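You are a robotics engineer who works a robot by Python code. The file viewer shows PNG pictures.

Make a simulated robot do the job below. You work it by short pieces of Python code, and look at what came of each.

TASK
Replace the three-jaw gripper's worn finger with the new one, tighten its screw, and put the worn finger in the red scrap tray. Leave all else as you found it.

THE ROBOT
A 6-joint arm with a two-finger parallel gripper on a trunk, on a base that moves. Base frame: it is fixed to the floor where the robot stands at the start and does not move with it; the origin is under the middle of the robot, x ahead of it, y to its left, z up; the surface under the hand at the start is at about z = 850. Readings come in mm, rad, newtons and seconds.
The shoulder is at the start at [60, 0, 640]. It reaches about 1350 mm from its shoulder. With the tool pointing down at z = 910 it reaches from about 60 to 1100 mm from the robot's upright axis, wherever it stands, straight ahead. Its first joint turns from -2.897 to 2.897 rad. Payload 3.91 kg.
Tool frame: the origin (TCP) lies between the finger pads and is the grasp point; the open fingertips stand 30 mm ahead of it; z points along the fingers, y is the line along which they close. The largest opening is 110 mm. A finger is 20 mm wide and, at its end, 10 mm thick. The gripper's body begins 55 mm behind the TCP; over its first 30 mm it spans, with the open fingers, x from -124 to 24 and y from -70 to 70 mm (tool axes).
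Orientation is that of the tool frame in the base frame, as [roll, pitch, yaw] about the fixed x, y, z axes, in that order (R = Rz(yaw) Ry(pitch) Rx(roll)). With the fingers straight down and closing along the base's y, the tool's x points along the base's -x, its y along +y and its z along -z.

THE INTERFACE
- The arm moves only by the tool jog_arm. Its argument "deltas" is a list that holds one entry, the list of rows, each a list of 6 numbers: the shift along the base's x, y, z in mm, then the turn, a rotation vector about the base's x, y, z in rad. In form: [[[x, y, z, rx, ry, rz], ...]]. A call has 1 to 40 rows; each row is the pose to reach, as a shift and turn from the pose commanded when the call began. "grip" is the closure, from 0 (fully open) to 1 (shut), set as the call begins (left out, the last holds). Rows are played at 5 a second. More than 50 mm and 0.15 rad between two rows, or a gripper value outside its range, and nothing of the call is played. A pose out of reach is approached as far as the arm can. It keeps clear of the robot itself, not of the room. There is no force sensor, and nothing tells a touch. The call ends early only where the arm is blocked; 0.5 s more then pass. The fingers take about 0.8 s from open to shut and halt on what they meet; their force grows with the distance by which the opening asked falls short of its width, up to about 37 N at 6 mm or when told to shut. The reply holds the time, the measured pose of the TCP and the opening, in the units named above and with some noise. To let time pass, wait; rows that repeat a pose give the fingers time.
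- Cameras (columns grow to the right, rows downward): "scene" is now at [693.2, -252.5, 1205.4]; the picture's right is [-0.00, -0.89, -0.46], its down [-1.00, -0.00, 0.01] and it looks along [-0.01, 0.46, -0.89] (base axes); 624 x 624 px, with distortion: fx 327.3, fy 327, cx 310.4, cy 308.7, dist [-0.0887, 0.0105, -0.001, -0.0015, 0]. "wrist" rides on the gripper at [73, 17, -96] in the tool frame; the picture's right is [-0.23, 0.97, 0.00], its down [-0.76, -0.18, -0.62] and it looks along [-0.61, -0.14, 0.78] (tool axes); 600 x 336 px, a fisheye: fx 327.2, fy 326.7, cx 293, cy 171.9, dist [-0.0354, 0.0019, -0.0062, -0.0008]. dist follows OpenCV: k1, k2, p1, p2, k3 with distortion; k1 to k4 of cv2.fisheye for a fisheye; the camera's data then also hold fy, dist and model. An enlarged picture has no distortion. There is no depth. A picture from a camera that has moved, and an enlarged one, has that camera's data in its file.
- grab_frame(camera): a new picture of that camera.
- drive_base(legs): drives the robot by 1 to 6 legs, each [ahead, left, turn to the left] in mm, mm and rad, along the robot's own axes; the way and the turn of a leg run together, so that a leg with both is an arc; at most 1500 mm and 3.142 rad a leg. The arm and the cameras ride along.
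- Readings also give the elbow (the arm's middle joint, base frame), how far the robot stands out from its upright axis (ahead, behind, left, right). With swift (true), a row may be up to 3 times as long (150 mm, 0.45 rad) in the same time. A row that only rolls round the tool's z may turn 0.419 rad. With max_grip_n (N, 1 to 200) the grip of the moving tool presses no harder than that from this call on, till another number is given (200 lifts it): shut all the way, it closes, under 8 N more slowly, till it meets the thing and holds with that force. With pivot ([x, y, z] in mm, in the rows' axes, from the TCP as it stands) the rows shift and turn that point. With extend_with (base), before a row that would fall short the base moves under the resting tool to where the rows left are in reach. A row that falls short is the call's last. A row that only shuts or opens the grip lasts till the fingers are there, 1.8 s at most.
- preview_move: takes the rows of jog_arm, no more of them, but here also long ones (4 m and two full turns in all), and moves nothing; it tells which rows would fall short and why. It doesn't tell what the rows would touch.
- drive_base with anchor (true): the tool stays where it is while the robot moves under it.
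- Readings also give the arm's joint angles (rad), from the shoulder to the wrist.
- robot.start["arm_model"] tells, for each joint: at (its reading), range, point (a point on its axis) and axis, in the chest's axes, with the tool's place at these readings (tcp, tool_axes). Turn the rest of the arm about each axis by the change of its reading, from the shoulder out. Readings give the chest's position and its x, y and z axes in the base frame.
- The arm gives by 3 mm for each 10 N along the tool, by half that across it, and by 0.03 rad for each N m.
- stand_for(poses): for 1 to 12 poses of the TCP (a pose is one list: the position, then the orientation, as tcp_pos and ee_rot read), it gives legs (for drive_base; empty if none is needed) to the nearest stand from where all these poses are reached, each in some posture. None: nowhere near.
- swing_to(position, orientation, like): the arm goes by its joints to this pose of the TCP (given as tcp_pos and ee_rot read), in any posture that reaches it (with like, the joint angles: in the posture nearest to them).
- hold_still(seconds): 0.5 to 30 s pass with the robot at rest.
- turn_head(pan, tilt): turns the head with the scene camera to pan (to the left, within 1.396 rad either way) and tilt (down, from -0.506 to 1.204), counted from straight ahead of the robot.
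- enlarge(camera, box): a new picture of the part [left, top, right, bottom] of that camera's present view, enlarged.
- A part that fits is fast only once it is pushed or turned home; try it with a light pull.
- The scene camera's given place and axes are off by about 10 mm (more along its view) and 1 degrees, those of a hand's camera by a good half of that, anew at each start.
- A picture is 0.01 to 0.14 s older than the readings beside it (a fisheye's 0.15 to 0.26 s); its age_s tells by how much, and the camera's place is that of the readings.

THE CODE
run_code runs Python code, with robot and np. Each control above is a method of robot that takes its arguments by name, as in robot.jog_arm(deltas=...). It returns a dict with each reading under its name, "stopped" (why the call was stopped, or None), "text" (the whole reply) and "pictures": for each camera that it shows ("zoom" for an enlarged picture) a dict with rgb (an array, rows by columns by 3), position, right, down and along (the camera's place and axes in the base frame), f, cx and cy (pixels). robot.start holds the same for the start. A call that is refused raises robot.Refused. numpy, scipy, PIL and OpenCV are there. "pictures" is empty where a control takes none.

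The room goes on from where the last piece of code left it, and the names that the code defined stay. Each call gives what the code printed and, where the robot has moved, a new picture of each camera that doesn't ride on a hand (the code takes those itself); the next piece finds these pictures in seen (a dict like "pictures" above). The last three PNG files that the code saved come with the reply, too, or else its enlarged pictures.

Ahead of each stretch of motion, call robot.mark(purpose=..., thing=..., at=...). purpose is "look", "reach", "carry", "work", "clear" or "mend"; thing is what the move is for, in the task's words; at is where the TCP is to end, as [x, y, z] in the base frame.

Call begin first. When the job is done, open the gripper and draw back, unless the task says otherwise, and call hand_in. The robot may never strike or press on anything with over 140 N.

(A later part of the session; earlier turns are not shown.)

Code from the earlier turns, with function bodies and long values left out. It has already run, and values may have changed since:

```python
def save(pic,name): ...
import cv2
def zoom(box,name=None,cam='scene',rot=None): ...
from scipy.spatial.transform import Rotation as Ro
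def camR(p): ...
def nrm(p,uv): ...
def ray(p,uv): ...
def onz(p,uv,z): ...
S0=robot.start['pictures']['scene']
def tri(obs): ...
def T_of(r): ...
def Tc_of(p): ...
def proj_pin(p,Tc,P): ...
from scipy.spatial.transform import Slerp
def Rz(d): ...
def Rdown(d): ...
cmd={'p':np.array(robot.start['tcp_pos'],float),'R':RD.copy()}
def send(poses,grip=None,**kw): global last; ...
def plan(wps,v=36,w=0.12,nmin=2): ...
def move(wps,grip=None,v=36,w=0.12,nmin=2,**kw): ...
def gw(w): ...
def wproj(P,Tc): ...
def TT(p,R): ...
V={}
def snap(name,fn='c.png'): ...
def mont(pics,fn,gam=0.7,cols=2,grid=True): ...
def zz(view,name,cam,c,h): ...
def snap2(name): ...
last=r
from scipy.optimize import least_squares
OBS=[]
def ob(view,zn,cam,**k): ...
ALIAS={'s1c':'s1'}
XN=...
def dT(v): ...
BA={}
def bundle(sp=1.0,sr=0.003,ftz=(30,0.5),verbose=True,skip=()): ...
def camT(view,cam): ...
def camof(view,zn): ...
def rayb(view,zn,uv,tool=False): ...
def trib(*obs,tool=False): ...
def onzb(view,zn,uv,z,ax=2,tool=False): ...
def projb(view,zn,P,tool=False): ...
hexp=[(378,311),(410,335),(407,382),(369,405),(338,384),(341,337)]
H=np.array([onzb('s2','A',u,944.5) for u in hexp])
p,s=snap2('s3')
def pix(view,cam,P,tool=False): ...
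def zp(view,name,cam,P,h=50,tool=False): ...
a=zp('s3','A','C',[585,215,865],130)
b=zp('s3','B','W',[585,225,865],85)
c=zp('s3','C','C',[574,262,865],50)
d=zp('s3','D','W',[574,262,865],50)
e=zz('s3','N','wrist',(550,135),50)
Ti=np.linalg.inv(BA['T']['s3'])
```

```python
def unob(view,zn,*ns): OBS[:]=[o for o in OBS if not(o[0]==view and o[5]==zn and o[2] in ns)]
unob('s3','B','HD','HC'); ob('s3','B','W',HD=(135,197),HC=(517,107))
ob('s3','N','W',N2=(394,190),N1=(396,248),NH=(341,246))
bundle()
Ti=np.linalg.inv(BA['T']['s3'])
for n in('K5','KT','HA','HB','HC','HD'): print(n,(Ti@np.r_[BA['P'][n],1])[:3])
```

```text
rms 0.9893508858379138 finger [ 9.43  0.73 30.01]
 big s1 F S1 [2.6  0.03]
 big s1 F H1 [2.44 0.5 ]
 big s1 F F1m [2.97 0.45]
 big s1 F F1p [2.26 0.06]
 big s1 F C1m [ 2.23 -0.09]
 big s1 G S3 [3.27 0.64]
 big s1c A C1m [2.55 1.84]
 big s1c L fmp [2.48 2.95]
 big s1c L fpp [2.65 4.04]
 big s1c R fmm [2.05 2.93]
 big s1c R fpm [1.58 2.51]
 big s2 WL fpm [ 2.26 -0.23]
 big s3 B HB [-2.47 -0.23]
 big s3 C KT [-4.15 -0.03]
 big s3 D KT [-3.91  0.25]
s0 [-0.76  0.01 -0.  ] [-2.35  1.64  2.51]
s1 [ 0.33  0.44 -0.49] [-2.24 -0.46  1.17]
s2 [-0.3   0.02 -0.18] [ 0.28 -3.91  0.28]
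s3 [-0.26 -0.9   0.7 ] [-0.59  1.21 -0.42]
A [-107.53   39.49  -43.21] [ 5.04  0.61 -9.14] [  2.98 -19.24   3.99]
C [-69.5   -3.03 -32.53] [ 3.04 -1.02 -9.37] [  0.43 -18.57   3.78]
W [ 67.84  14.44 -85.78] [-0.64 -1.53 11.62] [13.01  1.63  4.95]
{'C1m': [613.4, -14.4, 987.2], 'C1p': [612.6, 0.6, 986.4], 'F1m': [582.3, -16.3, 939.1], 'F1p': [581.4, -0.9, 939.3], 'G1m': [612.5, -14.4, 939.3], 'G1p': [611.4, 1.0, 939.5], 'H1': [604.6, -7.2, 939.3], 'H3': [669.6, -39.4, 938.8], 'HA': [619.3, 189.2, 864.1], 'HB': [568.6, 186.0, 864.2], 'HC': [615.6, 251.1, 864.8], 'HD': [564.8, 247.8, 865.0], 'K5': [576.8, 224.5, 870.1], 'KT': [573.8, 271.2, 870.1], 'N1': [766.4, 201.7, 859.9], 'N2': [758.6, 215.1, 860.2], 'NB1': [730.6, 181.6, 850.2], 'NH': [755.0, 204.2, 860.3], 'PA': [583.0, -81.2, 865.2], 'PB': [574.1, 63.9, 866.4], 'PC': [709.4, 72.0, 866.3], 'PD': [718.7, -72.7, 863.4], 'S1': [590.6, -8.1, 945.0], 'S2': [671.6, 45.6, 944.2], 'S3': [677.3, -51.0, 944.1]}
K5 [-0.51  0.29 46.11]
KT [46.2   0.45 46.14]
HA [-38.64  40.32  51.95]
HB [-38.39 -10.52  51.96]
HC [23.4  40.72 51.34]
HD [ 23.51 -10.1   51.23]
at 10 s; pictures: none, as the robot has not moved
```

```python
KI={'W':np.zeros(4),'H':np.zeros(4)}
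def fixxy(xy,k):
    xy=np.asarray(xy); r2=(xy**2).sum(-1,keepdims=True); return xy*(1+k[0]+k[3]*r2)+k[1:3]
def bundle(sp=1.0,sr=0.003,ftz=(30,0.5),verbose=True,skip=(),sk=(.01,.01,.01,.005),show=True,thr=2.2):
    O=[o for o in OBS if o[0] not in skip]
    views=sorted({ALIAS.get(o[0],o[0]) for o in O}); cams=sorted({o[1] for o in O}); names=sorted({o[2] for o in O if o[2][0]!='f'})
    P0={}
    for n in names:
        A=np.eye(3)*1e-6;b=np.array([600,0,900])*1e-6
        for v,c,m,xy,f,zn in O:
            if m==n:
                Tc=V[v]['T']@BA.get('X',XN).get(c,XN[c]); d=Tc[:3,:3]@np.r_[xy,1]; d/=np.linalg.norm(d); M=np.eye(3)-np.outer(d,d);A=A+M;b=b+M@Tc[:3,3]
        P0[n]=np.linalg.solve(A,b)
    nv,nc,npn=len(views),len(cams),len(names)
    x0=np.r_[np.zeros(6*(nv+nc)),np.concatenate([P0[n] for n in names]),np.zeros(8),9,0.5,30,0]
    isf=np.array([o[2][0]=='f' for o in O]); vi=np.array([views.index(ALIAS.get(o[0],o[0])) for o in O]); ci=np.array([cams.index(o[1]) for o in O])
    pi=np.array([0 if o[2][0]=='f' else names.index(o[2]) for o in O]); XY=np.array([o[3] for o in O]); F=np.array([o[4] for o in O]); isw=np.array([o[1]=='W' for o in O])
    sx=np.array([(1 if o[2][1]=='p' else -1) if o[2][0]=='f' else 0 for o in O]); sy=np.array([(1 if o[2][2]=='p' else -1) if o[2][0]=='f' else 0 for o in O]); ww=np.array([V[o[0]]['w'] for o in O])
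    sg=np.where(isf,4.,1.5)
    def unpack(x):
        Tv=np.array([V[v]['T']@dT(x[6*i:6*i+6]) for i,v in enumerate(views)])
        X=np.array([XN[c]@dT(x[6*(nv+i):6*(nv+i)+6]) for i,c in enumerate(cams)])
        return Tv,X,x[6*(nv+nc):6*(nv+nc)+3*npn].reshape(-1,3),x[-12:-4].reshape(2,4),x[-4:]
    def res(x):
        Tv,X,P,k,(a,dd,t,da)=unpack(x)
        pt=np.einsum('nij,nj->ni',np.linalg.inv(Tv)[vi],np.c_[P[pi],np.ones(len(O))])
        near=np.where(isw,sx,-sx)
        pt[isf]=np.c_[a*sx+da*sx*near,(ww/2+dd)*sy,np.full(len(O),t),np.ones(len(O))][isf]
        q=np.einsum('nij,nj->ni',np.linalg.inv(X)[ci],pt)
        xy=np.where(isw[:,None],fixxy(XY,k[0]),fixxy(XY,k[1]))
        out=((q[:,:2]/q[:,2:3]-xy)*(F/sg)[:,None]).ravel()
        pr=[x[6*i:6*i+6]/np.r_[[sp]*3,[sr]*3] for i in range(nv)]+[x[6*(nv+i):6*(nv+i)+6]/np.r_[[10]*3,[.02]*3] for i in range(nc)]
        return np.r_[out,np.concatenate(pr),(k/np.array(sk)).ravel(),(t-ftz[0])/ftz[1],da/.3]
    so=least_squares(res,x0,loss='soft_l1',f_scale=2,x_scale='jac')
    Tv,X,P,k,fp=unpack(so.x); BA.update(T=dict(zip(views,Tv)),X=dict(zip(cams,X)),P=dict(zip(names,P)),fp=fp); KI.update(W=k[0],H=k[1])
    if verbose:
        rr=so.fun[:2*len(O)].reshape(-1,2); print('rms',np.sqrt((rr**2).mean()),'finger',fp,'K',k*1000)
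        for o,e in zip(O,rr):
            if np.abs(e).max()>thr: print(' big',o[0],o[5],o[2],e)
        for i,v in enumerate(views): print(v,so.x[6*i:6*i+3],so.x[6*i+3:6*i+6]*1000)
        for i,c in enumerate(cams): print(c,X[i][:3,3],so.x[6*(nv+i):6*(nv+i)+3],so.x[6*(nv+i)+3:6*(nv+i)+6]*1000)
        if show: print({n:BA['P'][n].round(1).tolist() for n in names})
bundle()
Ti=np.linalg.inv(BA['T']['s3'])
for n in('K5','KT','HA','HB','HC','HD'): print(n,(Ti@np.r_[BA['P'][n],1])[:3])
```

```text
rms 0.899652533619957 finger [ 9.43  0.62 30.    0.38] K [[-0.08  4.49  1.24  0.49]
 [ 3.55 -6.87 -5.45  9.17]]
 big s1 F F1m [2.39 0.72]
 big s1 G S3 [2.88 0.2 ]
 big s1c L fmp [1.91 2.83]
 big s1c L fpp [2.69 3.97]
 big s1c R fmm [1.85 2.7 ]
 big s2 WL fpm [ 2.39 -0.22]
 big s3 C KT [-3.3  -0.07]
 big s3 D KT [-2.85  0.27]
s0 [-0.95 -0.18 -0.28] [-0.64  1.47  1.48]
s1 [0.52 0.47 0.02] [-2.42 -1.05  0.41]
s2 [-0.1  -0.    0.13] [ 0.19 -2.62  1.21]
s3 [-0.33 -0.75  0.13] [-0.03  1.71  0.39]
A [-106.87   40.21  -40.65] [ 5.58  1.25 -6.53] [  0.34 -15.92   2.73]
C [-69.27  -2.82 -31.69] [ 2.83 -1.14 -8.51] [ -3.53 -12.02   1.7 ]
W [ 68.5   13.87 -85.33] [-1.34 -2.21 11.66] [11.77  1.6   5.25]
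{'C1m': [613.5, -14.1, 986.4], 'C1p': [612.5, 0.9, 985.9], 'F1m': [582.5, -16.1, 938.4], 'F1p': [581.5, -0.6, 938.6], 'G1m': [612.7, -14.1, 938.6], 'G1p': [611.5, 1.3, 938.8], 'H1': [604.8, -6.9, 938.7], 'H3': [669.9, -38.8, 937.9], 'HA': [619.6, 189.1, 864.2], 'HB': [568.9, 185.9, 864.3], 'HC': [615.8, 251.2, 865.0], 'HD': [565.0, 247.9, 865.1], 'K5': [577.1, 224.5, 870.2], 'KT': [574.0, 271.4, 870.4], 'N1': [766.6, 201.7, 860.1], 'N2': [758.7, 215.0, 860.4], 'NB1': [730.9, 182.1, 849.8], 'NH': [755.2, 204.1, 860.5], 'PA': [583.5, -81.4, 864.7], 'PB': [574.3, 64.2, 865.6], 'PC': [709.7, 72.4, 866.1], 'PD': [719.3, -72.1, 863.4], 'S1': [590.8, -7.8, 944.3], 'S2': [671.7, 46.0, 943.4], 'S3': [677.6, -50.5, 943.5]}
K5 [-0.47  0.38 46.61]
KT [46.44  0.46 46.45]
HA [-38.64  40.46  52.41]
HB [-38.49 -10.34  52.43]
HC [23.54 40.82 51.75]
HD [ 23.64 -10.07  51.7 ]
at 10 s; pictures: none, as the robot has not moved
```

```python
bundle(sk=(1e-5,)*4,verbose=False)
robot.mark(purpose='reach',thing='hex key',at=[577,225,888])
r=move([(cmd['p']+[0.3,0,-27],cmd['R'])],v=14)
r=send([(cmd['p'],cmd['R'])],grip=1.0)
PICK=dict(p=cmd['p'].copy(),R=cmd['R'].copy(),T=T_of(last))
p,s=snap2('s4')
a=zp('s4','A','C',[585,205,867],150); b=zp('s4','B','W',[585,235,867],100)
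mont([a,b],'a.png')
```

```text
t 11.3 rows 4 tcp [576.2 225.3 888.9] err [-0.6  0.3  0.9] rot mrad [-0.17  2.59  0.88] w 24.3  
t 11.9 rows 1 tcp [575.9 225.1 888.6] err [-0.9  0.1  0.6] rot mrad [-0.24  3.58  0.88] w 4.4
at 12 s; pictures: scene, a.png
```

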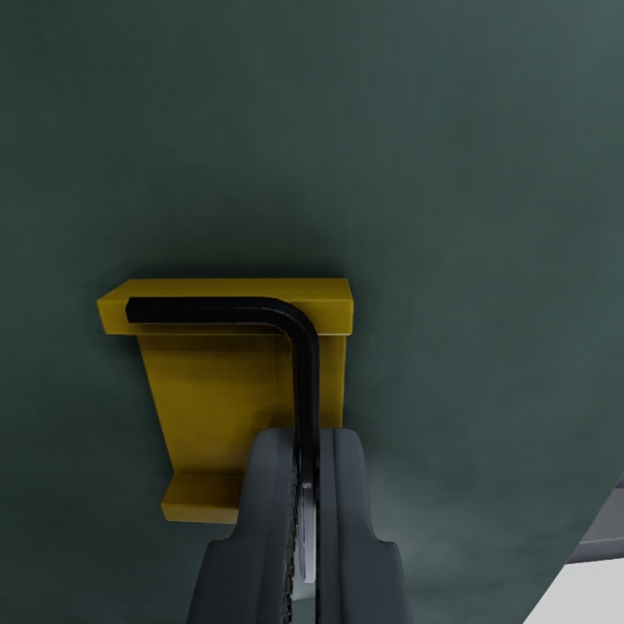

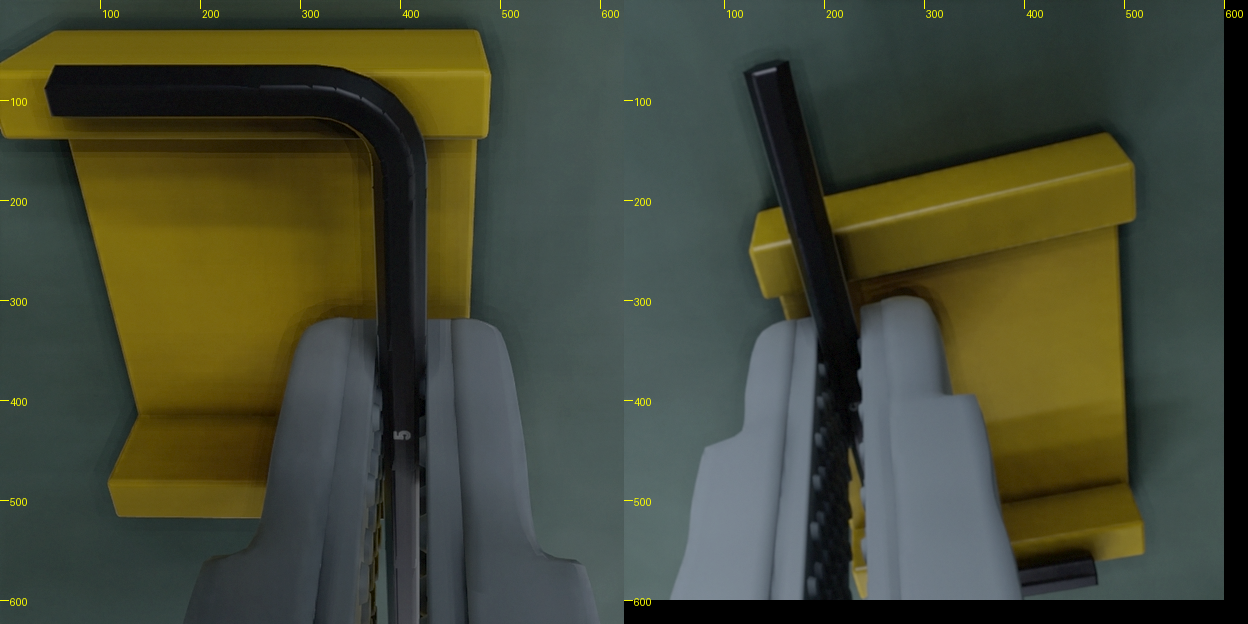

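```python
c=zp('s4','C','C',[46,0,20],50,tool=True); d=zp('s4','D','W',[44,0,20],45,tool=True); e=zp('s4','E','C',[-45,28,20],50,tool=True); f=zp('s4','F','W',[-45,28,20],45,tool=True)
mont([c,d,e,f],'a.png')
ob('s4','A','C',HB=(487,136),HA=(6,136),HC=(118,516)); ob('s4','B','W',HD=(126,251),HC=(510,163),HA=(504,483))
bundle(sk=(1e-5,)*4,show=False,thr=3)
def Rside(phi):
    f=np.radians(phi); z=np.array([np.cos(f),np.sin(f),0]); x=np.array([0,0,-1.]); return np.c_[x,np.cross(z,x),z]
def prev(poses):
    rows=[list(map(float,np.r_[np.array(p)-cmd['p'],Ro.from_matrix(R@cmd['R'].T).as_rotvec()])) for p,R in poses]
    return robot.preview_move(deltas=[rows])['text']
RI=Rside(-29.4); SC=np.array([590.5,-8.1,944.6])
pI=SC+[0,0,15]-RI@[46.3,0,21]
print(pI,np.degrees(Ro.from_matrix(RI@cmd['R'].T).magnitude()))
Rm=Slerp([0,1],Ro.from_matrix([cmd['R'],RI]))(0.55).as_matrix()
way=[(cmd['p']+[0,0,35],cmd['R']),([562,130,1010],Rm),(pI+[-8,12,12],RI),(pI,RI)]
pl=plan(way); print(len(pl),prev(pl))
```

```text
rms 1.616254554247831 finger [ 9.4   0.63 30.01  0.13] K [[-0.  0. -0. -0.]
 [ 0. -0. -0.  0.]]
 big s1 G S3 [3.21 0.54]
 big s1c L fpp [2.35 3.98]
 big s3 C KT [-4.08  0.02]
 big s3 D KT [-3.56  0.23]
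 big s4 B HA [ 7.05 20.9 ]
s0 [-0.75 -0.12 -0.06] [-1.81  1.84  2.65]
s1 [ 0.34  0.41 -0.33] [-2.17 -0.18  1.3 ]
s2 [-0.38 -0.05  0.01] [ 0.28 -3.06  0.23]
s3 [ 0.16 -0.98  1.21] [-0.74  2.72 -0.69]
s4 [-0.16  0.12 -0.68] [-0.37 -2.4  -0.02]
A [-107.44   39.43  -43.08] [ 5.15  0.69 -9.06] [  3.24 -19.67   4.06]
C [-69.41  -3.05 -32.34] [ 3.07 -1.01 -9.17] [  0.51 -18.88   3.78]
W [ 67.88  14.37 -85.76] [-0.71 -1.56 11.63] [13.37  1.92  5.02]
[ 572.2     2.21 1005.9 ] 103.07453411478387
19 every row is in reach
at 12 s; pictures: scene, a.png
```

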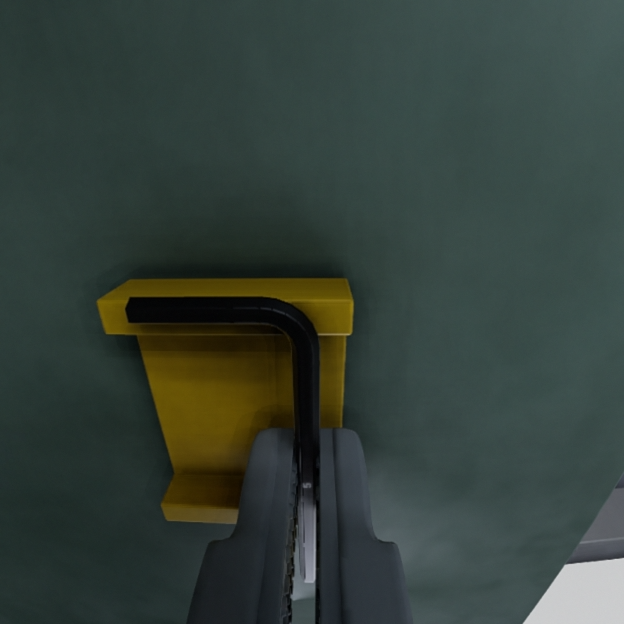

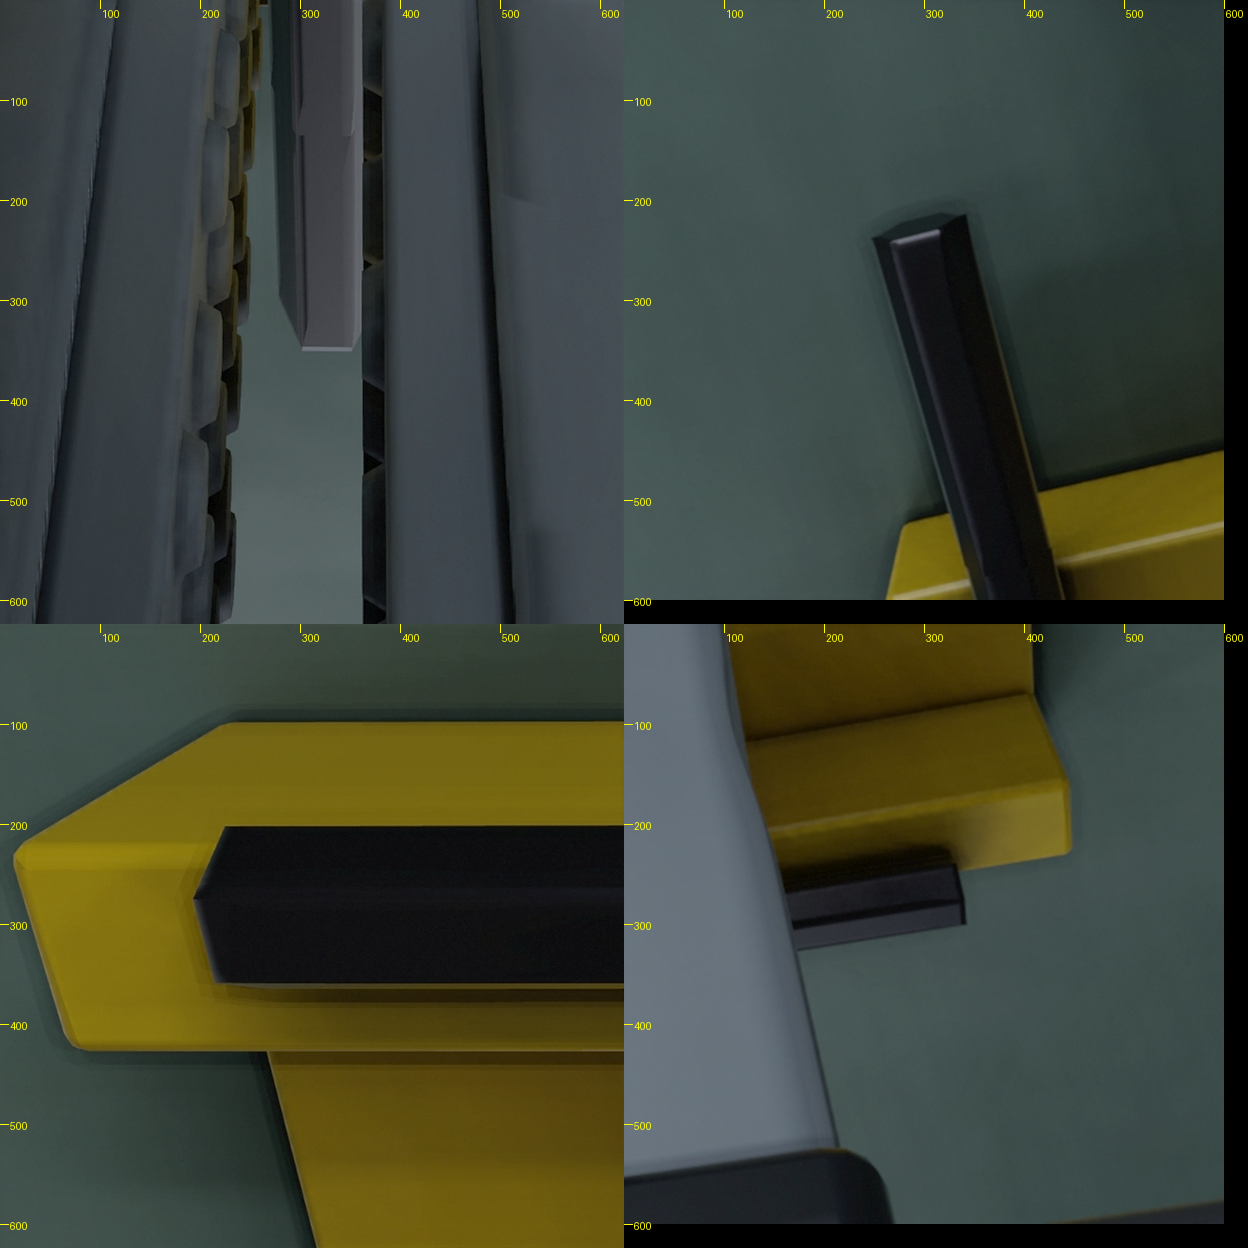

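```python
unob('s4','B','HA'); ob('s4','B','W',HA=(518,520))
bundle(sk=(1e-5,)*4,show=False,thr=3)
print('tip top',trib(('s4','C',(327,349)),('s4','D',(291,237.5)),tool=True))
print('short -x',trib(('s4','E',(194,274)),('s4','F',(341,300)),tool=True))
print('short +x',trib(('s4','E',(218,360)),('s4','F',(337,278)),tool=True))
robot.mark(purpose='carry',thing='hex key to the worn finger\'s screw',at=[572,2,988])
r=send(pl); print(r['joint angles'])
p,s=snap2('s5'); save(p,'c.png')
```

```text
rms 0.9794664152521619 finger [ 9.4   0.61 30.01  0.26] K [[-0.  0. -0. -0.]
 [ 0. -0. -0.  0.]]
 big s1 F F1m [3.03 0.41]
 big s1 G S3 [3.29 0.69]
 big s1c L fpp [2.47 4.01]
 big s3 C KT [-3.5  0. ]
 big s3 D KT [-3.28  0.23]
s0 [-0.78 -0.16  0.01] [-1.85  2.02  2.72]
s1 [ 0.3   0.36 -0.37] [-2.26 -0.02  1.3 ]
s2 [-0.25 -0.03 -0.11] [ 0.27 -3.78  0.21]
s3 [ 0.15 -1.    1.11] [-1.59  0.9  -0.38]
s4 [-0.17  0.15 -0.53] [ 0.4  -0.53 -0.3 ]
A [-107.48   39.44  -43.03] [ 5.16  0.66 -9.01] [  3.45 -19.74   3.39]
C [-69.55  -2.98 -32.37] [ 3.   -1.13 -9.25] [  0.63 -18.35   3.62]
W [ 67.99  14.17 -85.35] [-0.93 -1.86 11.91] [12.45  2.83  5.13]
tip top (array([46.48, -0.67, 19.55]), [0.14, 0.14])
short -x (array([-46.42,  31.73,  19.78]), [0.2, 0.2])
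short +x (array([-43.64,  31.52,  19.49]), [0.2, 0.2])
t 16.1 rows 19 tcp [ 572.9    3.6 1007.5] err [0.7  1.39 1.6 ] rot mrad [-3.79  0.17  1.13] w 4.4  
[-0.3, -0.354, 0.0, 2.389, -1.976, 0.908, 2.173]
at 16 s; pictures: scene, c.png
```

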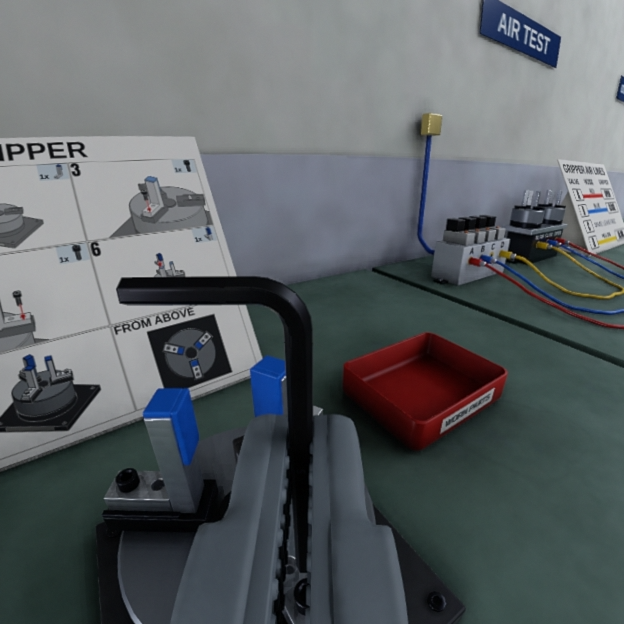

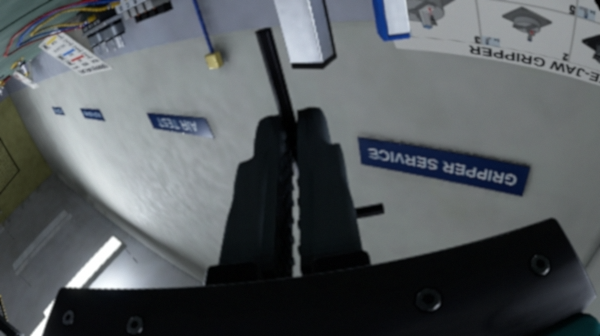

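```python
print(last['text'])
np.set_printoptions(precision=4)
for v in('s2','s3','s4','s5'):
    X=np.linalg.inv(V[v]['T'])@Tc_of(V[v]['sfull']); D=np.linalg.inv(XN['C'])@X; print(v,D[:3,3],Ro.from_matrix(D[:3,:3]).as_rotvec()*1000)
    X=np.linalg.inv(V[v]['T'])@Tc_of(V[v]['full']); D=np.linalg.inv(XN['W'])@X; print('   W',D[:3,3],Ro.from_matrix(D[:3,:3]).as_rotvec()*1000)
np.set_printoptions(precision=2)
a=zz('s5','A','scene',(300,572),50); b=zp('s5','D','W',[44,0,20],45,tool=True); c=zz('s5','B','scene',(300,440),60); d=zz('s5','E','wrist',(300,50),50)
mont([a,b,c,d],'a.png',gam=0.5)
```

```text
t: 16.1
tcp_pos: [572.9, 3.6, 1007.5]
ee_rot: [-1.102, 1.567, -1.614]
grip_width: 4.4
joint angles: [-0.3, -0.354, 0.0, 2.389, -1.976, 0.908, 2.173]
elbow: [-95.3, -48.5, 1211.7]
joints allow a turn about the tool's z of: [0.698, -5.061]
robot x, y, heading: [4.7, 3.3, -0.001]
stands out: [605.0, 305.0, 305.0, 305.0]
chest position: [61.6, -0.9, 639.8]
chest axes: [[1.0, 0.0001, -0.0015], [-0.0001, 1.0, -0.0001], [0.0015, 0.0001, 1.0]]
head pan, tilt: [0.0, 0.421]
s2 [ 0. -0. -0.] [-0. -0. -0.]
   W [-0. -0.  0.] [-0.  0. -0.]
s3 [ 0.9656 -0.0845  1.5841] [-0.7087 -4.6261  0.3215]
   W [-1.2746 -1.2667  0.2325] [2.1272 2.6284 2.8455]
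s4 [-0.0965  0.1655  0.5951] [-0.5156 -4.1256  0.4303]
   W [ 0.4816 -0.1368 -0.8168] [1.9195 4.4165 3.4215]
s5 [ 1.1513 -0.7718  0.2933] [-0.8262 -3.828  -1.127 ]
   W [-1.2531  2.0368  0.9142] [4.2514 3.5922 1.6796]
at 16 s; pictures: a.png
```

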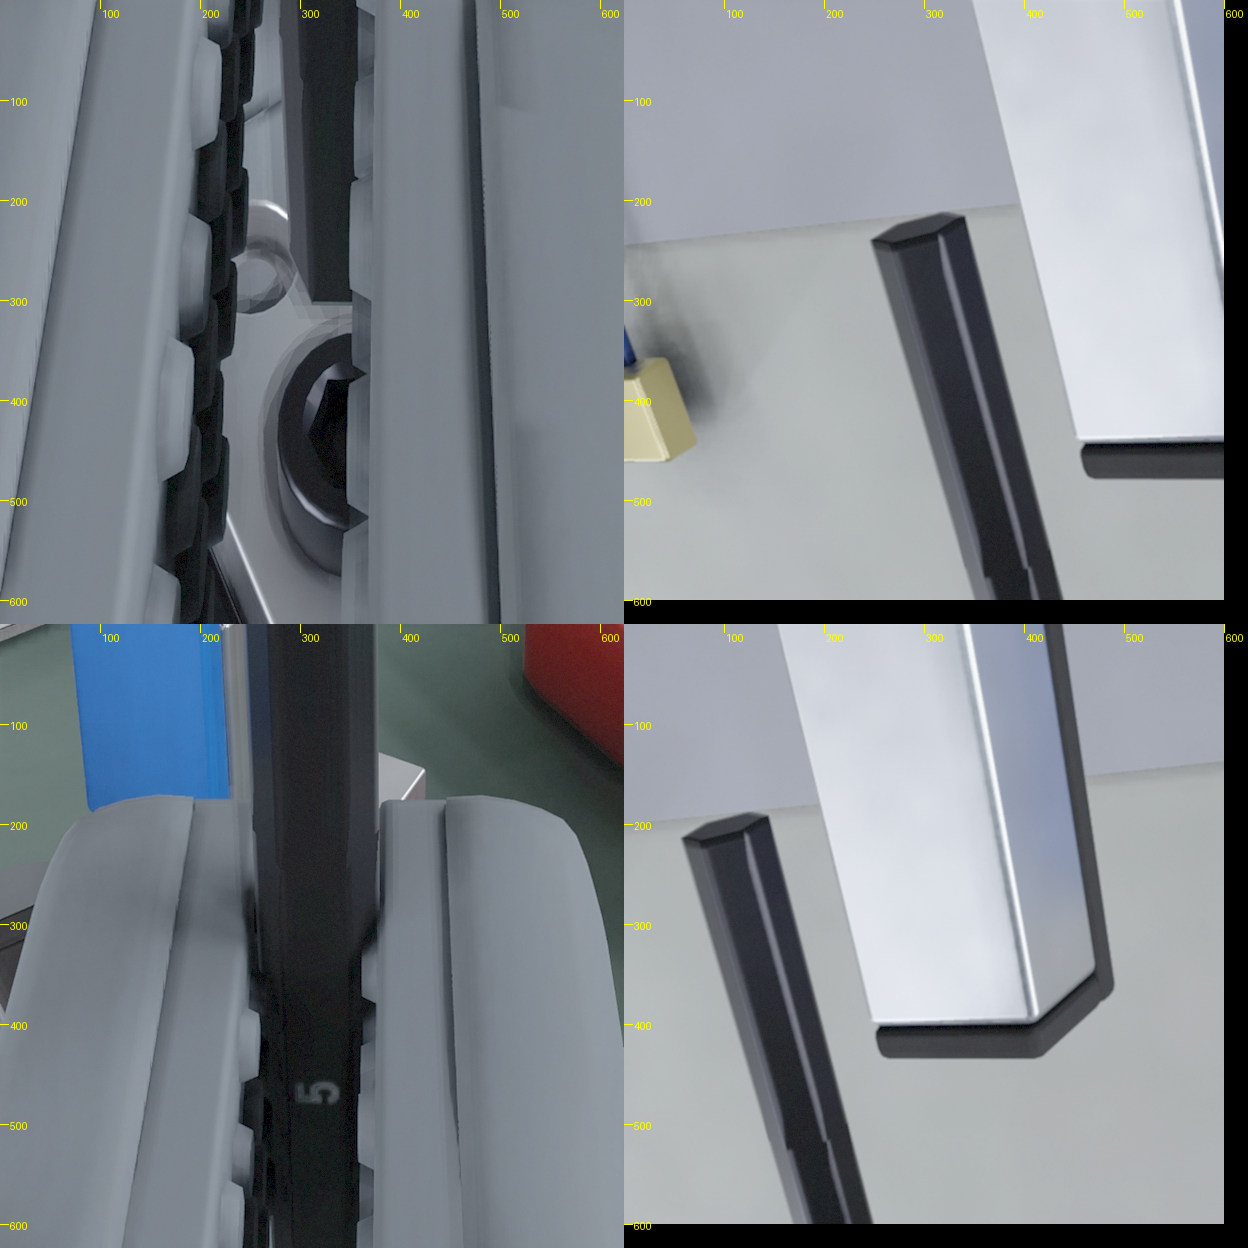

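```python
a=zz('s5','F','scene',(140,480),55); b=zz('s5','G','scene',(437,574),50); c=zz('s5','H','scene',(135,290),50); d=zz('s5','I','wrist',(380,205),45)
mont([a,b,c,d],'a.png',gam=0.55)
```

```text
at 16 s; pictures: a.png
```

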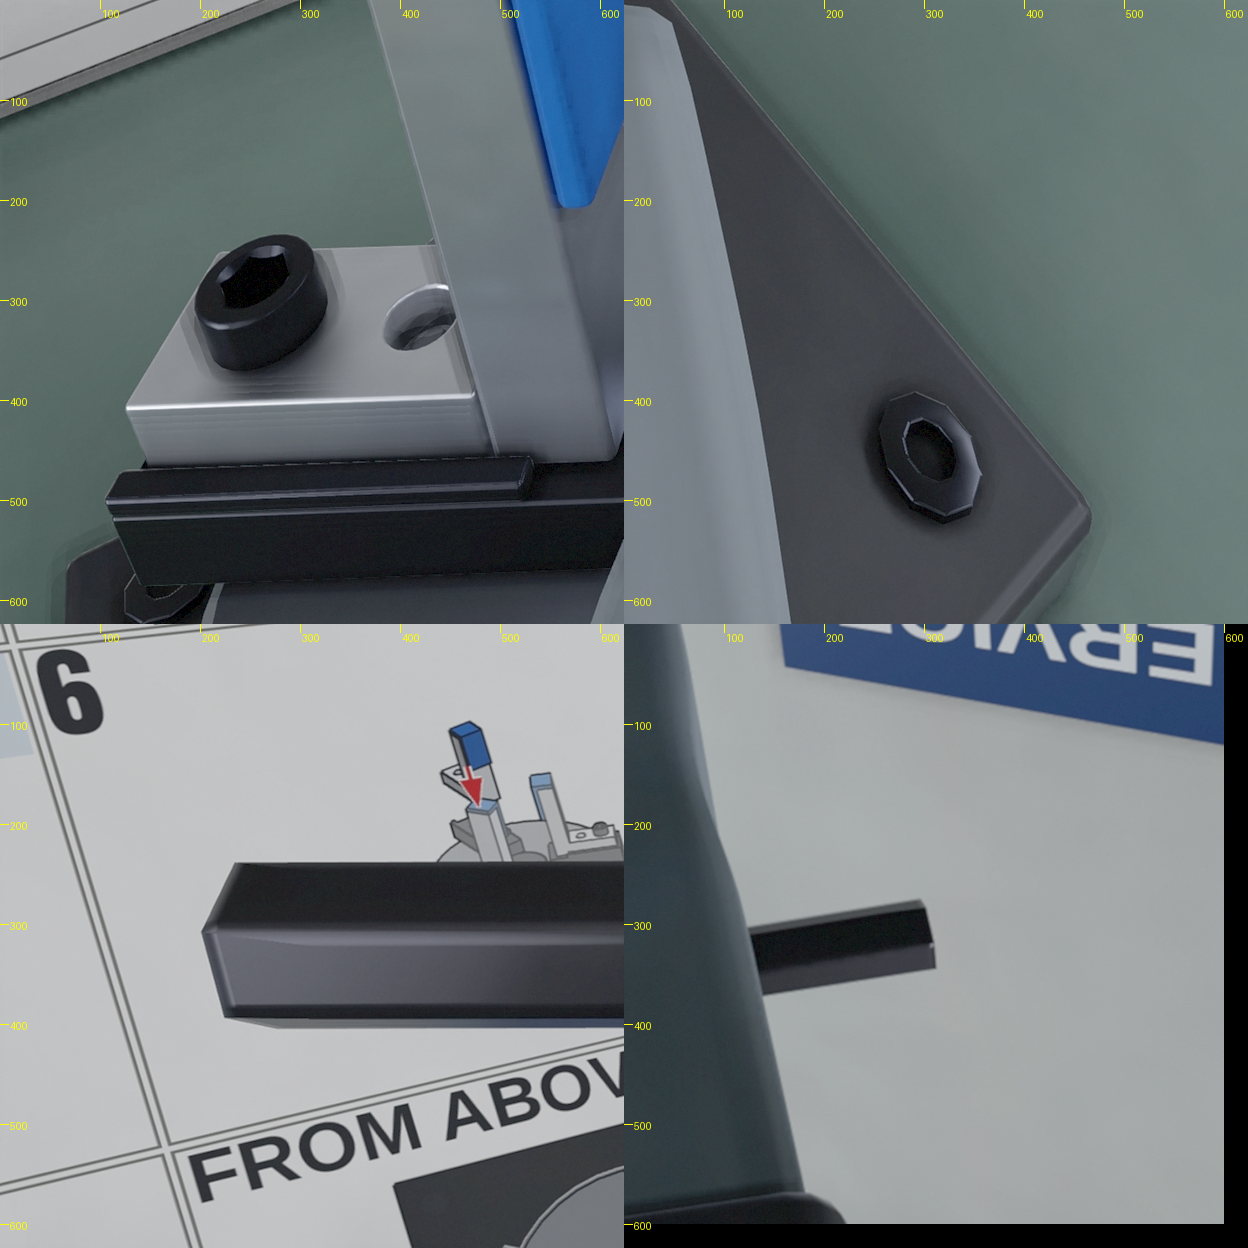

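```python
HP=np.array([-77.5,0,-131.])
def headplay(a):
    R=Ro.from_rotvec([-a[0],0,0]).as_matrix()@Ro.from_rotvec([0,a[1],0]).as_matrix(); T=np.eye(4); T[:3,:3]=R; T[:3,3]=HP-R@HP; return T
def bundle(sp=0.8,sr=0.003,ftz=(30,0.5),verbose=True,skip=(),show=True,thr=2.5,only=None):
    O=[o for o in OBS if o[0] not in skip]
    views=sorted({ALIAS.get(o[0],o[0]) for o in O}); cams=sorted({o[1] for o in O}); names=sorted({o[2] for o in O if o[2][0]!='f'}); hv=sorted({o[0] for o in O if o[1]!='W'})
    P0={}
    for n in names:
        if n in BA['P']: P0[n]=BA['P'][n]; continue
        A=np.eye(3)*1e-6;b=(np.array([0,0,30]) if n[0]=='t' else np.array([600,0,940]))*1e-6
        for v,c,m,xy,f,zn in O:
            if m==n:
                Tc=(np.eye(4) if n[0]=='t' else V[v]['T'])@BA['X'][c]; d=Tc[:3,:3]@np.r_[xy,1]; d/=np.linalg.norm(d); M=np.eye(3)-np.outer(d,d);A=A+M;b=b+M@Tc[:3,3]
        P0[n]=np.linalg.solve(A,b)
    nv,nc,npn,nh=len(views),len(cams),len(names),len(hv); i0=6*(nv+nc); i1=i0+3*npn
    pv=BA.get('prev',{})
    x0=np.r_[np.concatenate([pv.get(('v',v),np.zeros(6)) for v in views]),np.concatenate([pv.get(('c',c),np.zeros(6)) for c in cams]),np.concatenate([P0[n] for n in names]),np.concatenate([pv.get(('h',v),np.zeros(2)) for v in hv]),9.4,0.6,30,0]
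    isf=np.array([o[2][0]=='f' for o in O]); ist=np.array([o[2][0]=='t' for o in O]); vi=np.array([views.index(ALIAS.get(o[0],o[0])) for o in O]); ci=np.array([cams.index(o[1]) for o in O])
    pi=np.array([0 if o[2][0]=='f' else names.index(o[2]) for o in O]); XY=np.array([o[3] for o in O]); F=np.array([o[4] for o in O]); isw=np.array([o[1]=='W' for o in O])
    hi=np.array([nh if o[1]=='W' else hv.index(o[0]) for o in O])
    sx=np.array([(1 if o[2][1]=='p' else -1) if o[2][0]=='f' else 0 for o in O]); sy=np.array([(1 if o[2][2]=='p' else -1) if o[2][0]=='f' else 0 for o in O]); ww=np.array([V[o[0]]['w'] for o in O])
    sg=np.where(isf,3.,1.5); TV=np.array([V[v]['T'] for v in views]); XX=np.array([XN[c] for c in cams])
    def dTs(a):
        T=np.tile(np.eye(4),(len(a),1,1)); T[:,:3,:3]=Ro.from_rotvec(a[:,3:]).as_matrix(); T[:,:3,3]=a[:,:3]; return T
    def unpack(x):
        h=np.r_[x[i1:-4].reshape(-1,2),[[0,0]]]; R=Ro.from_euler('XY',np.c_[-h[:,0],h[:,1]]).as_matrix(); Hs=np.tile(np.eye(4),(nh+1,1,1)); Hs[:,:3,:3]=R; Hs[:,:3,3]=HP-R@HP
        return TV@dTs(x[:6*nv].reshape(-1,6).copy()),XX@dTs(x[6*nv:i0].reshape(-1,6).copy()),x[i0:i1].reshape(-1,3),Hs,x[-4:]
    def res(x):
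        Tv,X,P,Hs,(a,dd,t,da)=unpack(x)
        Ph=np.c_[P[pi],np.ones(len(O))]; pt=np.einsum('nij,nj->ni',np.linalg.inv(Tv)[vi],Ph); pt[ist]=Ph[ist]
        near=np.where(isw,sx,-sx)
        pt[isf]=np.c_[a*sx+da*sx*near,(ww/2+dd)*sy,np.full(len(O),t),np.ones(len(O))][isf]
        q=np.einsum('nij,nj->ni',np.linalg.inv(X)[ci],np.einsum('nij,nj->ni',np.linalg.inv(Hs)[hi],pt))
        out=((q[:,:2]/q[:,2:3]-XY)*(F/sg)[:,None]).ravel()
        return np.r_[out,(x[:6*nv].reshape(-1,6)/np.r_[[sp]*3,[sr]*3]).ravel(),(x[6*nv:i0].reshape(-1,6)/np.r_[[10]*3,[.02]*3]).ravel(),x[i1:-4]/.01,(t-ftz[0])/ftz[1],da/.3,(x[i0:i1]-x0[i0:i1])/300]
    so=least_squares(res,x0,loss='soft_l1',f_scale=2,x_scale='jac',max_nfev=60); x=so.x
    Tv,X,P,Hs,fp=unpack(x); BA.update(T=dict(zip(views,Tv)),X=dict(zip(cams,X)),P=dict(zip(names,P)),fp=fp,H=dict(zip(hv,Hs)))
    BA['prev']={**{('v',v):x[6*i:6*i+6] for i,v in enumerate(views)},**{('c',c):x[6*(nv+i):6*(nv+i)+6] for i,c in enumerate(cams)},**{('h',v):x[i1+2*i:i1+2*i+2] for i,v in enumerate(hv)}}
    if verbose:
        rr=so.fun[:2*len(O)].reshape(-1,2); print('rms',np.sqrt((rr**2).mean()),'finger',fp)
        for o,e in zip(O,rr):
            if np.abs(e).max()>thr: print(' big',o[0],o[5],o[2],e)
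        for i,v in enumerate(views):
            if only is None or v in only: print(v,x[6*i:6*i+3],x[6*i+3:6*i+6]*1000,'head',BA['prev'].get(('h',v),np.zeros(2))*1000)
        for i,c in enumerate(cams): print(c,X[i][:3,3],x[6*(nv+i)+3:6*(nv+i)+6]*1000)
        if show: print({n:BA['P'][n].round(1).tolist() for n in names if show is True or n in show})
def camX(view,cam):
    if cam=='W': return BA['X'][cam]
    Hh=BA['H'].get(view,BA.get('Hlast',np.eye(4))); return Hh@BA['X'][cam]
def camT(view,cam): return BA['T'].get(ALIAS.get(view,view),V[view]['T'])@camX(view,cam)
def rayb(view,zn,uv,tool=False):
    c=camof(view,zn); Tc=camX(view,c) if tool else camT(view,c); d=Tc[:3,:3]@nrm(V[view]['z'][zn],uv)[0]; return Tc[:3,3],d/np.linalg.norm(d)
def projb(view,zn,P,tool=False):
    c=camof(view,zn); Tc=camX(view,c) if tool else camT(view,c); z=V[view]['z'][zn]; P=np.atleast_2d(P)
    q=(np.linalg.inv(Tc)@np.c_[P,np.ones(len(P))].T)[:3].T
    return np.c_[z['f']*q[:,0]/q[:,2]+z['cx'],z['f']*q[:,1]/q[:,2]+z['cy']]
def pix(view,cam,P,tool=False):
    Tc=camX(view,cam) if tool else camT(view,cam)
    if cam=='W': return wproj(P,Tc)[0]
    q=(np.linalg.inv(Tc)@np.r_[P,1])[:3]
    return cv2.projectPoints(q.reshape(1,1,3),np.zeros(3),np.zeros(3),np.array([[327.3,0,310.4],[0,327,308.7],[0,0,1]]),np.array(S0['dist'],float))[0].ravel()
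az=np.degrees(np.arctan2(H[:,1]-H[:,1].mean(),H[:,0]-H[:,0].mean())); print(az)
ob('s2','A','C',**{'Q%d'%(int(round(a/60))*60%360):u for a,u in zip(az,hexp) if int(round(a/60))*60%360 in(0,60,120)})
ob('s4','C','C',tKL=(302,349),tKR=(352,349)); ob('s4','D','W',tKL=(315,232),tKR=(267,243))
ob('s4','E','C',tSm=(194,274),tSp=(218,360)); ob('s4','F','W',tSm=(341,300),tSp=(337,278)); ob('s4','A','C',tK5=(402,435))
ob('s5','A','C',tKL=(312,301),Q0=(329,379),Q60=(303,425),Q120=(316,480),H1=(250,257)); ob('s5','D','W',tKL=(315,232),tKR=(267,243))
ob('s5','B','C',tK5=(319,468)); ob('s5','E','W',C1m=(250,398),C1p=(407,396))
ob('s5','F','C',S2=(254,281)); ob('s5','G','C',PA=(306,449)); ob('s5','H','C',tSm=(202,307),tSp=(225,393)); ob('s5','I','W',tSm=(311,343),tSp=(308,321))
unob('s4','A','tK5'); unob('s5','B','tK5')
bundle()
```

```text
[ -61.58 -116.9  -179.67  117.28   64.      0.66]
rms 1.3398301881250518 finger [ 9.37  0.61 30.64  0.04]
 big s1 E S2 [-2.61 -0.15]
 big s1 F C1p [-2.65  0.42]
 big s4 C tKL [-1.36  6.25]
 big s5 A tKL [  1.28 -18.86]
 big s5 E C1p [ 5.17 -0.58]
 big s5 G PA [-5.49 -0.18]
s0 [-0.08 -0.7   0.84] [-1.11  1.69  1.52] head [ 2.88 -1.13]
s1 [0.18 0.46 0.82] [-3.92 -0.97  0.58] head [0.58 0.56]
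s2 [ 0.25  0.78 -0.57] [ 5.98 -1.5   0.54] head [ 1.98 -4.28]
s3 [ 0.21 -0.77  0.51] [-0.4   3.88  0.25] head [ 7.2  -8.34]
s4 [-0.54  0.52 -0.1 ] [-0.07 -0.05  1.02] head [ 7.54 -3.7 ]
s5 [-2.33 -0.3  -0.33] [-4.55 -9.79 -5.51] head [-0.19 20.19]
A [-107.62   39.31  -43.29] [  5.14 -17.24   5.72]
C [-68.53  -3.72 -32.2 ] [  4.45 -22.47   3.91]
W [ 67.56  14.72 -84.79] [13.54  1.51  8.89]
{'C1m': [613.5, -14.3, 985.4], 'C1p': [612.7, 0.3, 985.0], 'F1m': [582.4, -16.2, 937.4], 'F1p': [581.6, -0.7, 937.6], 'G1m': [612.8, -14.4, 937.6], 'G1p': [611.7, 1.2, 937.7], 'H1': [605.0, -7.0, 937.9], 'H3': [669.8, -39.4, 937.3], 'HA': [620.3, 189.1, 863.1], 'HB': [569.4, 186.1, 862.8], 'HC': [616.5, 251.2, 863.5], 'HD': [565.7, 247.9, 863.5], 'K5': [577.7, 224.6, 868.7], 'KT': [574.8, 271.3, 868.4], 'N1': [767.4, 201.2, 859.0], 'N2': [759.5, 214.5, 859.3], 'NB1': [731.6, 181.2, 849.3], 'NH': [755.9, 203.6, 859.3], 'PA': [582.9, -82.2, 862.8], 'PB': [574.4, 64.3, 864.0], 'PC': [710.0, 72.2, 864.4], 'PD': [719.3, -72.8, 862.1], 'Q0': [593.8, -7.7, 944.2], 'Q120': [589.5, -4.8, 944.6], 'Q60': [592.2, -5.0, 944.9], 'S1': [590.8, -7.9, 943.4], 'S2': [672.5, 46.1, 943.0], 'S3': [677.6, -51.1, 942.5], 'tKL': [46.2, 1.5, 19.9], 'tKR': [46.2, -1.4, 20.4], 'tSm': [-46.2, 32.1, 19.8], 'tSp': [-43.5, 31.9, 19.5]}
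at 16 s; pictures: none, as the robot has not moved
```

```python
def dTs(a):
    a=np.array(a); T=np.tile(np.eye(4),(len(a),1,1)); T[:,:3,:3]=Ro.from_rotvec(a[:,3:]).as_matrix(); T[:,:3,3]=a[:,:3]; return T
HFREE={'s5'}
def bundle(sp=0.8,sr=0.003,ftz=(30,0.3),verbose=True,skip=(),show=True,thr=2.5,only=None):
    O=[o for o in OBS if o[0] not in skip]
    views=sorted({ALIAS.get(o[0],o[0]) for o in O}); cams=sorted({o[1] for o in O}); names=sorted({o[2] for o in O if o[2][0]!='f'}); hv=sorted({o[0] for o in O if o[1]!='W'})
    P0={}
    for n in names:
        if n in BA['P']: P0[n]=BA['P'][n]; continue
        A=np.eye(3)*1e-6;b=(np.array([0,0,30]) if n[0]=='t' else np.array([600,0,940]))*1e-6
        for v,c,m,xy,f,zn in O:
            if m==n:
                Tc=(np.eye(4) if n[0]=='t' else V[v]['T'])@BA['X'][c]; d=Tc[:3,:3]@np.r_[xy,1]; d/=np.linalg.norm(d); M=np.eye(3)-np.outer(d,d);A=A+M;b=b+M@Tc[:3,3]
        P0[n]=np.linalg.solve(A,b)
    nv,nc,npn,nh=len(views),len(cams),len(names),len(hv); i0=6*(nv+nc); i1=i0+3*npn
    pv=BA.get('prev',{})
    x0=np.r_[np.concatenate([pv.get(('v',v),np.zeros(6)) for v in views]),np.concatenate([pv.get(('c',c),np.zeros(6)) for c in cams]),np.concatenate([P0[n] for n in names]),np.concatenate([pv.get(('h6',v),np.zeros(6)) for v in hv]),9.4,0.6,30,0]
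    isf=np.array([o[2][0]=='f' for o in O]); ist=np.array([o[2][0]=='t' for o in O]); vi=np.array([views.index(ALIAS.get(o[0],o[0])) for o in O]); ci=np.array([cams.index(o[1]) for o in O])
    pi=np.array([0 if o[2][0]=='f' else names.index(o[2]) for o in O]); XY=np.array([o[3] for o in O]); F=np.array([o[4] for o in O]); isw=np.array([o[1]=='W' for o in O])
    hi=np.array([nh if o[1]=='W' else hv.index(o[0]) for o in O])
    sx=np.array([(1 if o[2][1]=='p' else -1) if o[2][0]=='f' else 0 for o in O]); sy=np.array([(1 if o[2][2]=='p' else -1) if o[2][0]=='f' else 0 for o in O]); ww=np.array([V[o[0]]['w'] for o in O])
    sg=np.where(isf|np.array([o[2][:2]=='C1' for o in O]),3.,1.5); TV=np.array([V[v]['T'] for v in views]); XX=np.array([XN[c] for c in cams])
    sh=np.array([np.r_[[3]*3,[.02]*3] if v in HFREE else np.r_[[.5]*3,[.002]*3] for v in hv])
    def unpack(x):
        return TV@dTs(x[:6*nv].reshape(-1,6)),XX@dTs(x[6*nv:i0].reshape(-1,6)),x[i0:i1].reshape(-1,3),dTs(np.r_[x[i1:-4],np.zeros(6)].reshape(-1,6)),x[-4:]
    def res(x):
        Tv,X,P,Hs,(a,dd,t,da)=unpack(x)
        Ph=np.c_[P[pi],np.ones(len(O))]; pt=np.einsum('nij,nj->ni',np.linalg.inv(Tv)[vi],Ph); pt[ist]=Ph[ist]
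        near=np.where(isw,sx,-sx)
        pt[isf]=np.c_[a*sx+da*sx*near,(ww/2+dd)*sy,np.full(len(O),t),np.ones(len(O))][isf]
        q=np.einsum('nij,nj->ni',np.linalg.inv(X)[ci],np.einsum('nij,nj->ni',np.linalg.inv(Hs)[hi],pt))
        out=((q[:,:2]/q[:,2:3]-XY)*(F/sg)[:,None]).ravel()
        return np.r_[out,(x[:6*nv].reshape(-1,6)/np.r_[[sp]*3,[sr]*3]).ravel(),(x[6*nv:i0].reshape(-1,6)/np.r_[[10]*3,[.02]*3]).ravel(),(x[i1:-4].reshape(-1,6)/sh).ravel(),(t-ftz[0])/ftz[1],da/.3,(x[i0:i1]-x0[i0:i1])/300]
    so=least_squares(res,x0,loss='soft_l1',f_scale=2,x_scale='jac',max_nfev=60); x=so.x
    Tv,X,P,Hs,fp=unpack(x); BA.update(T=dict(zip(views,Tv)),X=dict(zip(cams,X)),P=dict(zip(names,P)),fp=fp,H=dict(zip(hv,Hs)))
    BA['prev']={**{('v',v):x[6*i:6*i+6] for i,v in enumerate(views)},**{('c',c):x[6*(nv+i):6*(nv+i)+6] for i,c in enumerate(cams)},**{('h6',v):x[i1+6*i:i1+6*i+6] for i,v in enumerate(hv)}}
    if verbose:
        rr=so.fun[:2*len(O)].reshape(-1,2); print('rms',np.sqrt((rr**2).mean()),'finger',fp)
        for o,e in zip(O,rr):
            if np.abs(e).max()>thr: print(' big',o[0],o[5],o[2],e)
        for i,v in enumerate(views):
            if only is None or v in only: print(v,x[6*i:6*i+3],x[6*i+3:6*i+6]*1000,'head',BA['prev'].get(('h6',v),np.zeros(6))*[1,1,1,1e3,1e3,1e3])
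        for i,c in enumerate(cams): print(c,X[i][:3,3],x[6*(nv+i)+3:6*(nv+i)+6]*1000)
        if show: print({n:BA['P'][n].round(1).tolist() for n in names if show is True or n in show})
ob('s4','A','C',fmp=(377,320),fmm=(428,320)); ob('s5','B','C',fmp=(240,175),fmm=(383,177))
bundle()
def intool(view,P): return (np.linalg.inv(BA['T'][view])@np.r_[P,1])[:3]
print('screw in tool',intool('s5',BA['P']['S1']))
```

```text
rms 0.7270745743320995 finger [ 9.43  1.01 30.08 -0.24]
 big s1 F C1p [-2.64  0.75]
 big s5 E C1m [3.51 5.01]
 big s5 B fmp [ 5.22 -0.33]
s0 [-0.17 -0.94  0.48] [0.49 0.94 0.7 ] head [ 0.01 -0.35  0.1  -1.82  0.17  0.34]
s1 [-0.09  0.14  0.38] [-2.49 -0.36 -0.25] head [-0.01  0.33 -0.11  1.57 -0.23 -0.21]
s2 [ 0.42  0.66 -0.28] [ 4.92 -5.01  0.56] head [-0.07 -0.34 -0.23 -0.73  0.41 -0.58]
s3 [ 0.4  -0.46  1.01] [-0.79  1.16 -0.87] head [-0.48  0.63  0.26 -0.13  0.14  1.34]
s4 [-0.02  0.78 -0.3 ] [ 0.   -0.34  0.68] head [-0.31  0.51  0.24 -0.33 -0.8  -1.08]
s5 [-1.54 -0.78 -0.62] [-1.22  0.04  0.65] head [ 3.13 -0.95 -0.86 -0.72  1.33 -1.55]
A [-107.83   38.94  -44.73] [  6.51 -19.56   6.23]
C [-69.65  -3.23 -33.04] [  5.95 -23.45   4.48]
W [ 67.73  14.75 -85.97] [12.99  1.29  9.3 ]
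{'C1m': [613.7, -14.8, 985.8], 'C1p': [613.3, -0.7, 984.8], 'F1m': [582.6, -16.7, 938.2], 'F1p': [581.7, -1.1, 938.4], 'G1m': [613.0, -14.9, 938.4], 'G1p': [612.0, 0.7, 938.5], 'H1': [605.1, -7.6, 938.6], 'H3': [670.3, -40.0, 938.1], 'HA': [620.6, 188.9, 863.6], 'HB': [569.7, 185.9, 863.3], 'HC': [617.0, 251.3, 863.9], 'HD': [565.9, 248.1, 863.9], 'K5': [578.0, 224.7, 869.1], 'KT': [575.1, 271.5, 869.0], 'N1': [768.2, 201.2, 859.5], 'N2': [760.3, 214.6, 859.7], 'NB1': [732.3, 181.2, 849.7], 'NH': [756.7, 203.7, 859.8], 'PA': [583.2, -82.7, 864.1], 'PB': [574.7, 63.9, 864.8], 'PC': [710.6, 71.7, 865.2], 'PD': [719.8, -73.7, 862.8], 'Q0': [593.9, -8.4, 944.1], 'Q120': [589.6, -5.4, 944.6], 'Q60': [592.4, -5.7, 944.9], 'S1': [591.0, -8.4, 944.2], 'S2': [672.7, 45.5, 944.0], 'S3': [678.0, -51.7, 943.3], 'tKL': [46.1, 1.4, 19.9], 'tKR': [46.1, -1.4, 19.9], 'tSm': [-47.1, 32.2, 19.4], 'tSp': [-44.3, 32.0, 19.2]}
screw in tool [64.9  -0.67 22.16]
at 16 s; pictures: none, as the robot has not moved
```

```python
robot.mark(purpose='carry',thing='hex key into the worn finger\'s screw',at=[572,2,986])
d=BA['T']['s5'][:3,:3]@(np.array([64.9,-0.67,22.16])-[46.1+2.3,0,22.4]); print(d)
r=move([(cmd['p']+d,cmd['R'])],v=8)
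p,s=snap2('s6'); BA['Hlast']=BA['H']['s5']
a=zz('s6','A','scene',(300,572),50); b=zp('s6','D','W',[44,0,20],45,tool=True)
mont([a,b],'a.png',gam=0.5)
```

```text
[ -0.53  -0.52 -16.5 ]
t 17.4 rows 5 tcp [569.6   1.1 992.1] err [-2.07 -0.59  2.7 ] rot mrad [-4.74 -0.72  2.13] w 4.4
at 17 s; pictures: scene, a.png
```

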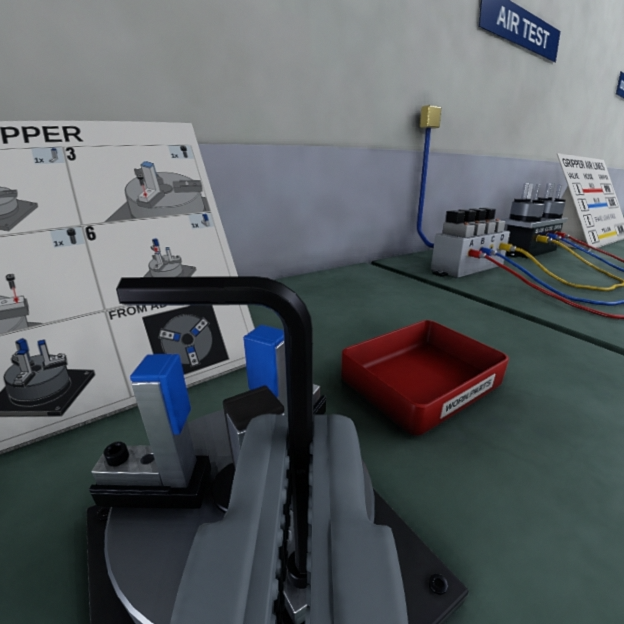

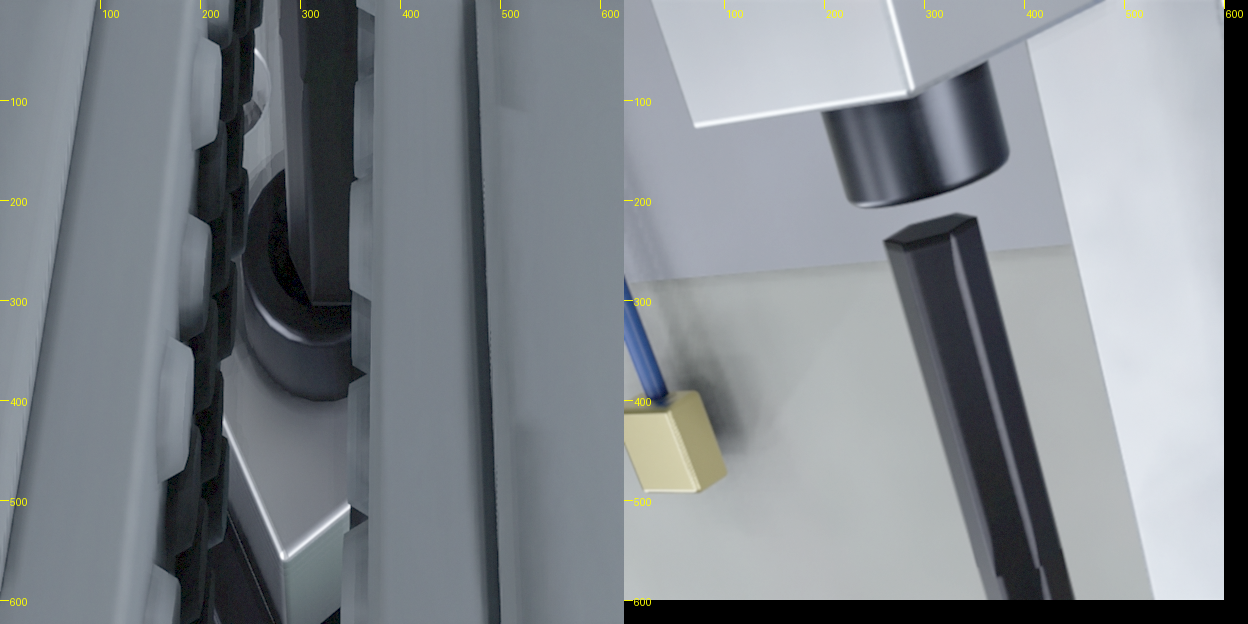

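```python
c=zz('s6','F','scene',(125,460),55); d=zz('s6','G','scene',(437,574),50); e=zz('s6','H','scene',(135,290),50); f=zz('s6','I','wrist',(330,70),55)
mont([c,d,e,f],'a.png',gam=0.55)
```

```text
at 17 s; pictures: a.png
```

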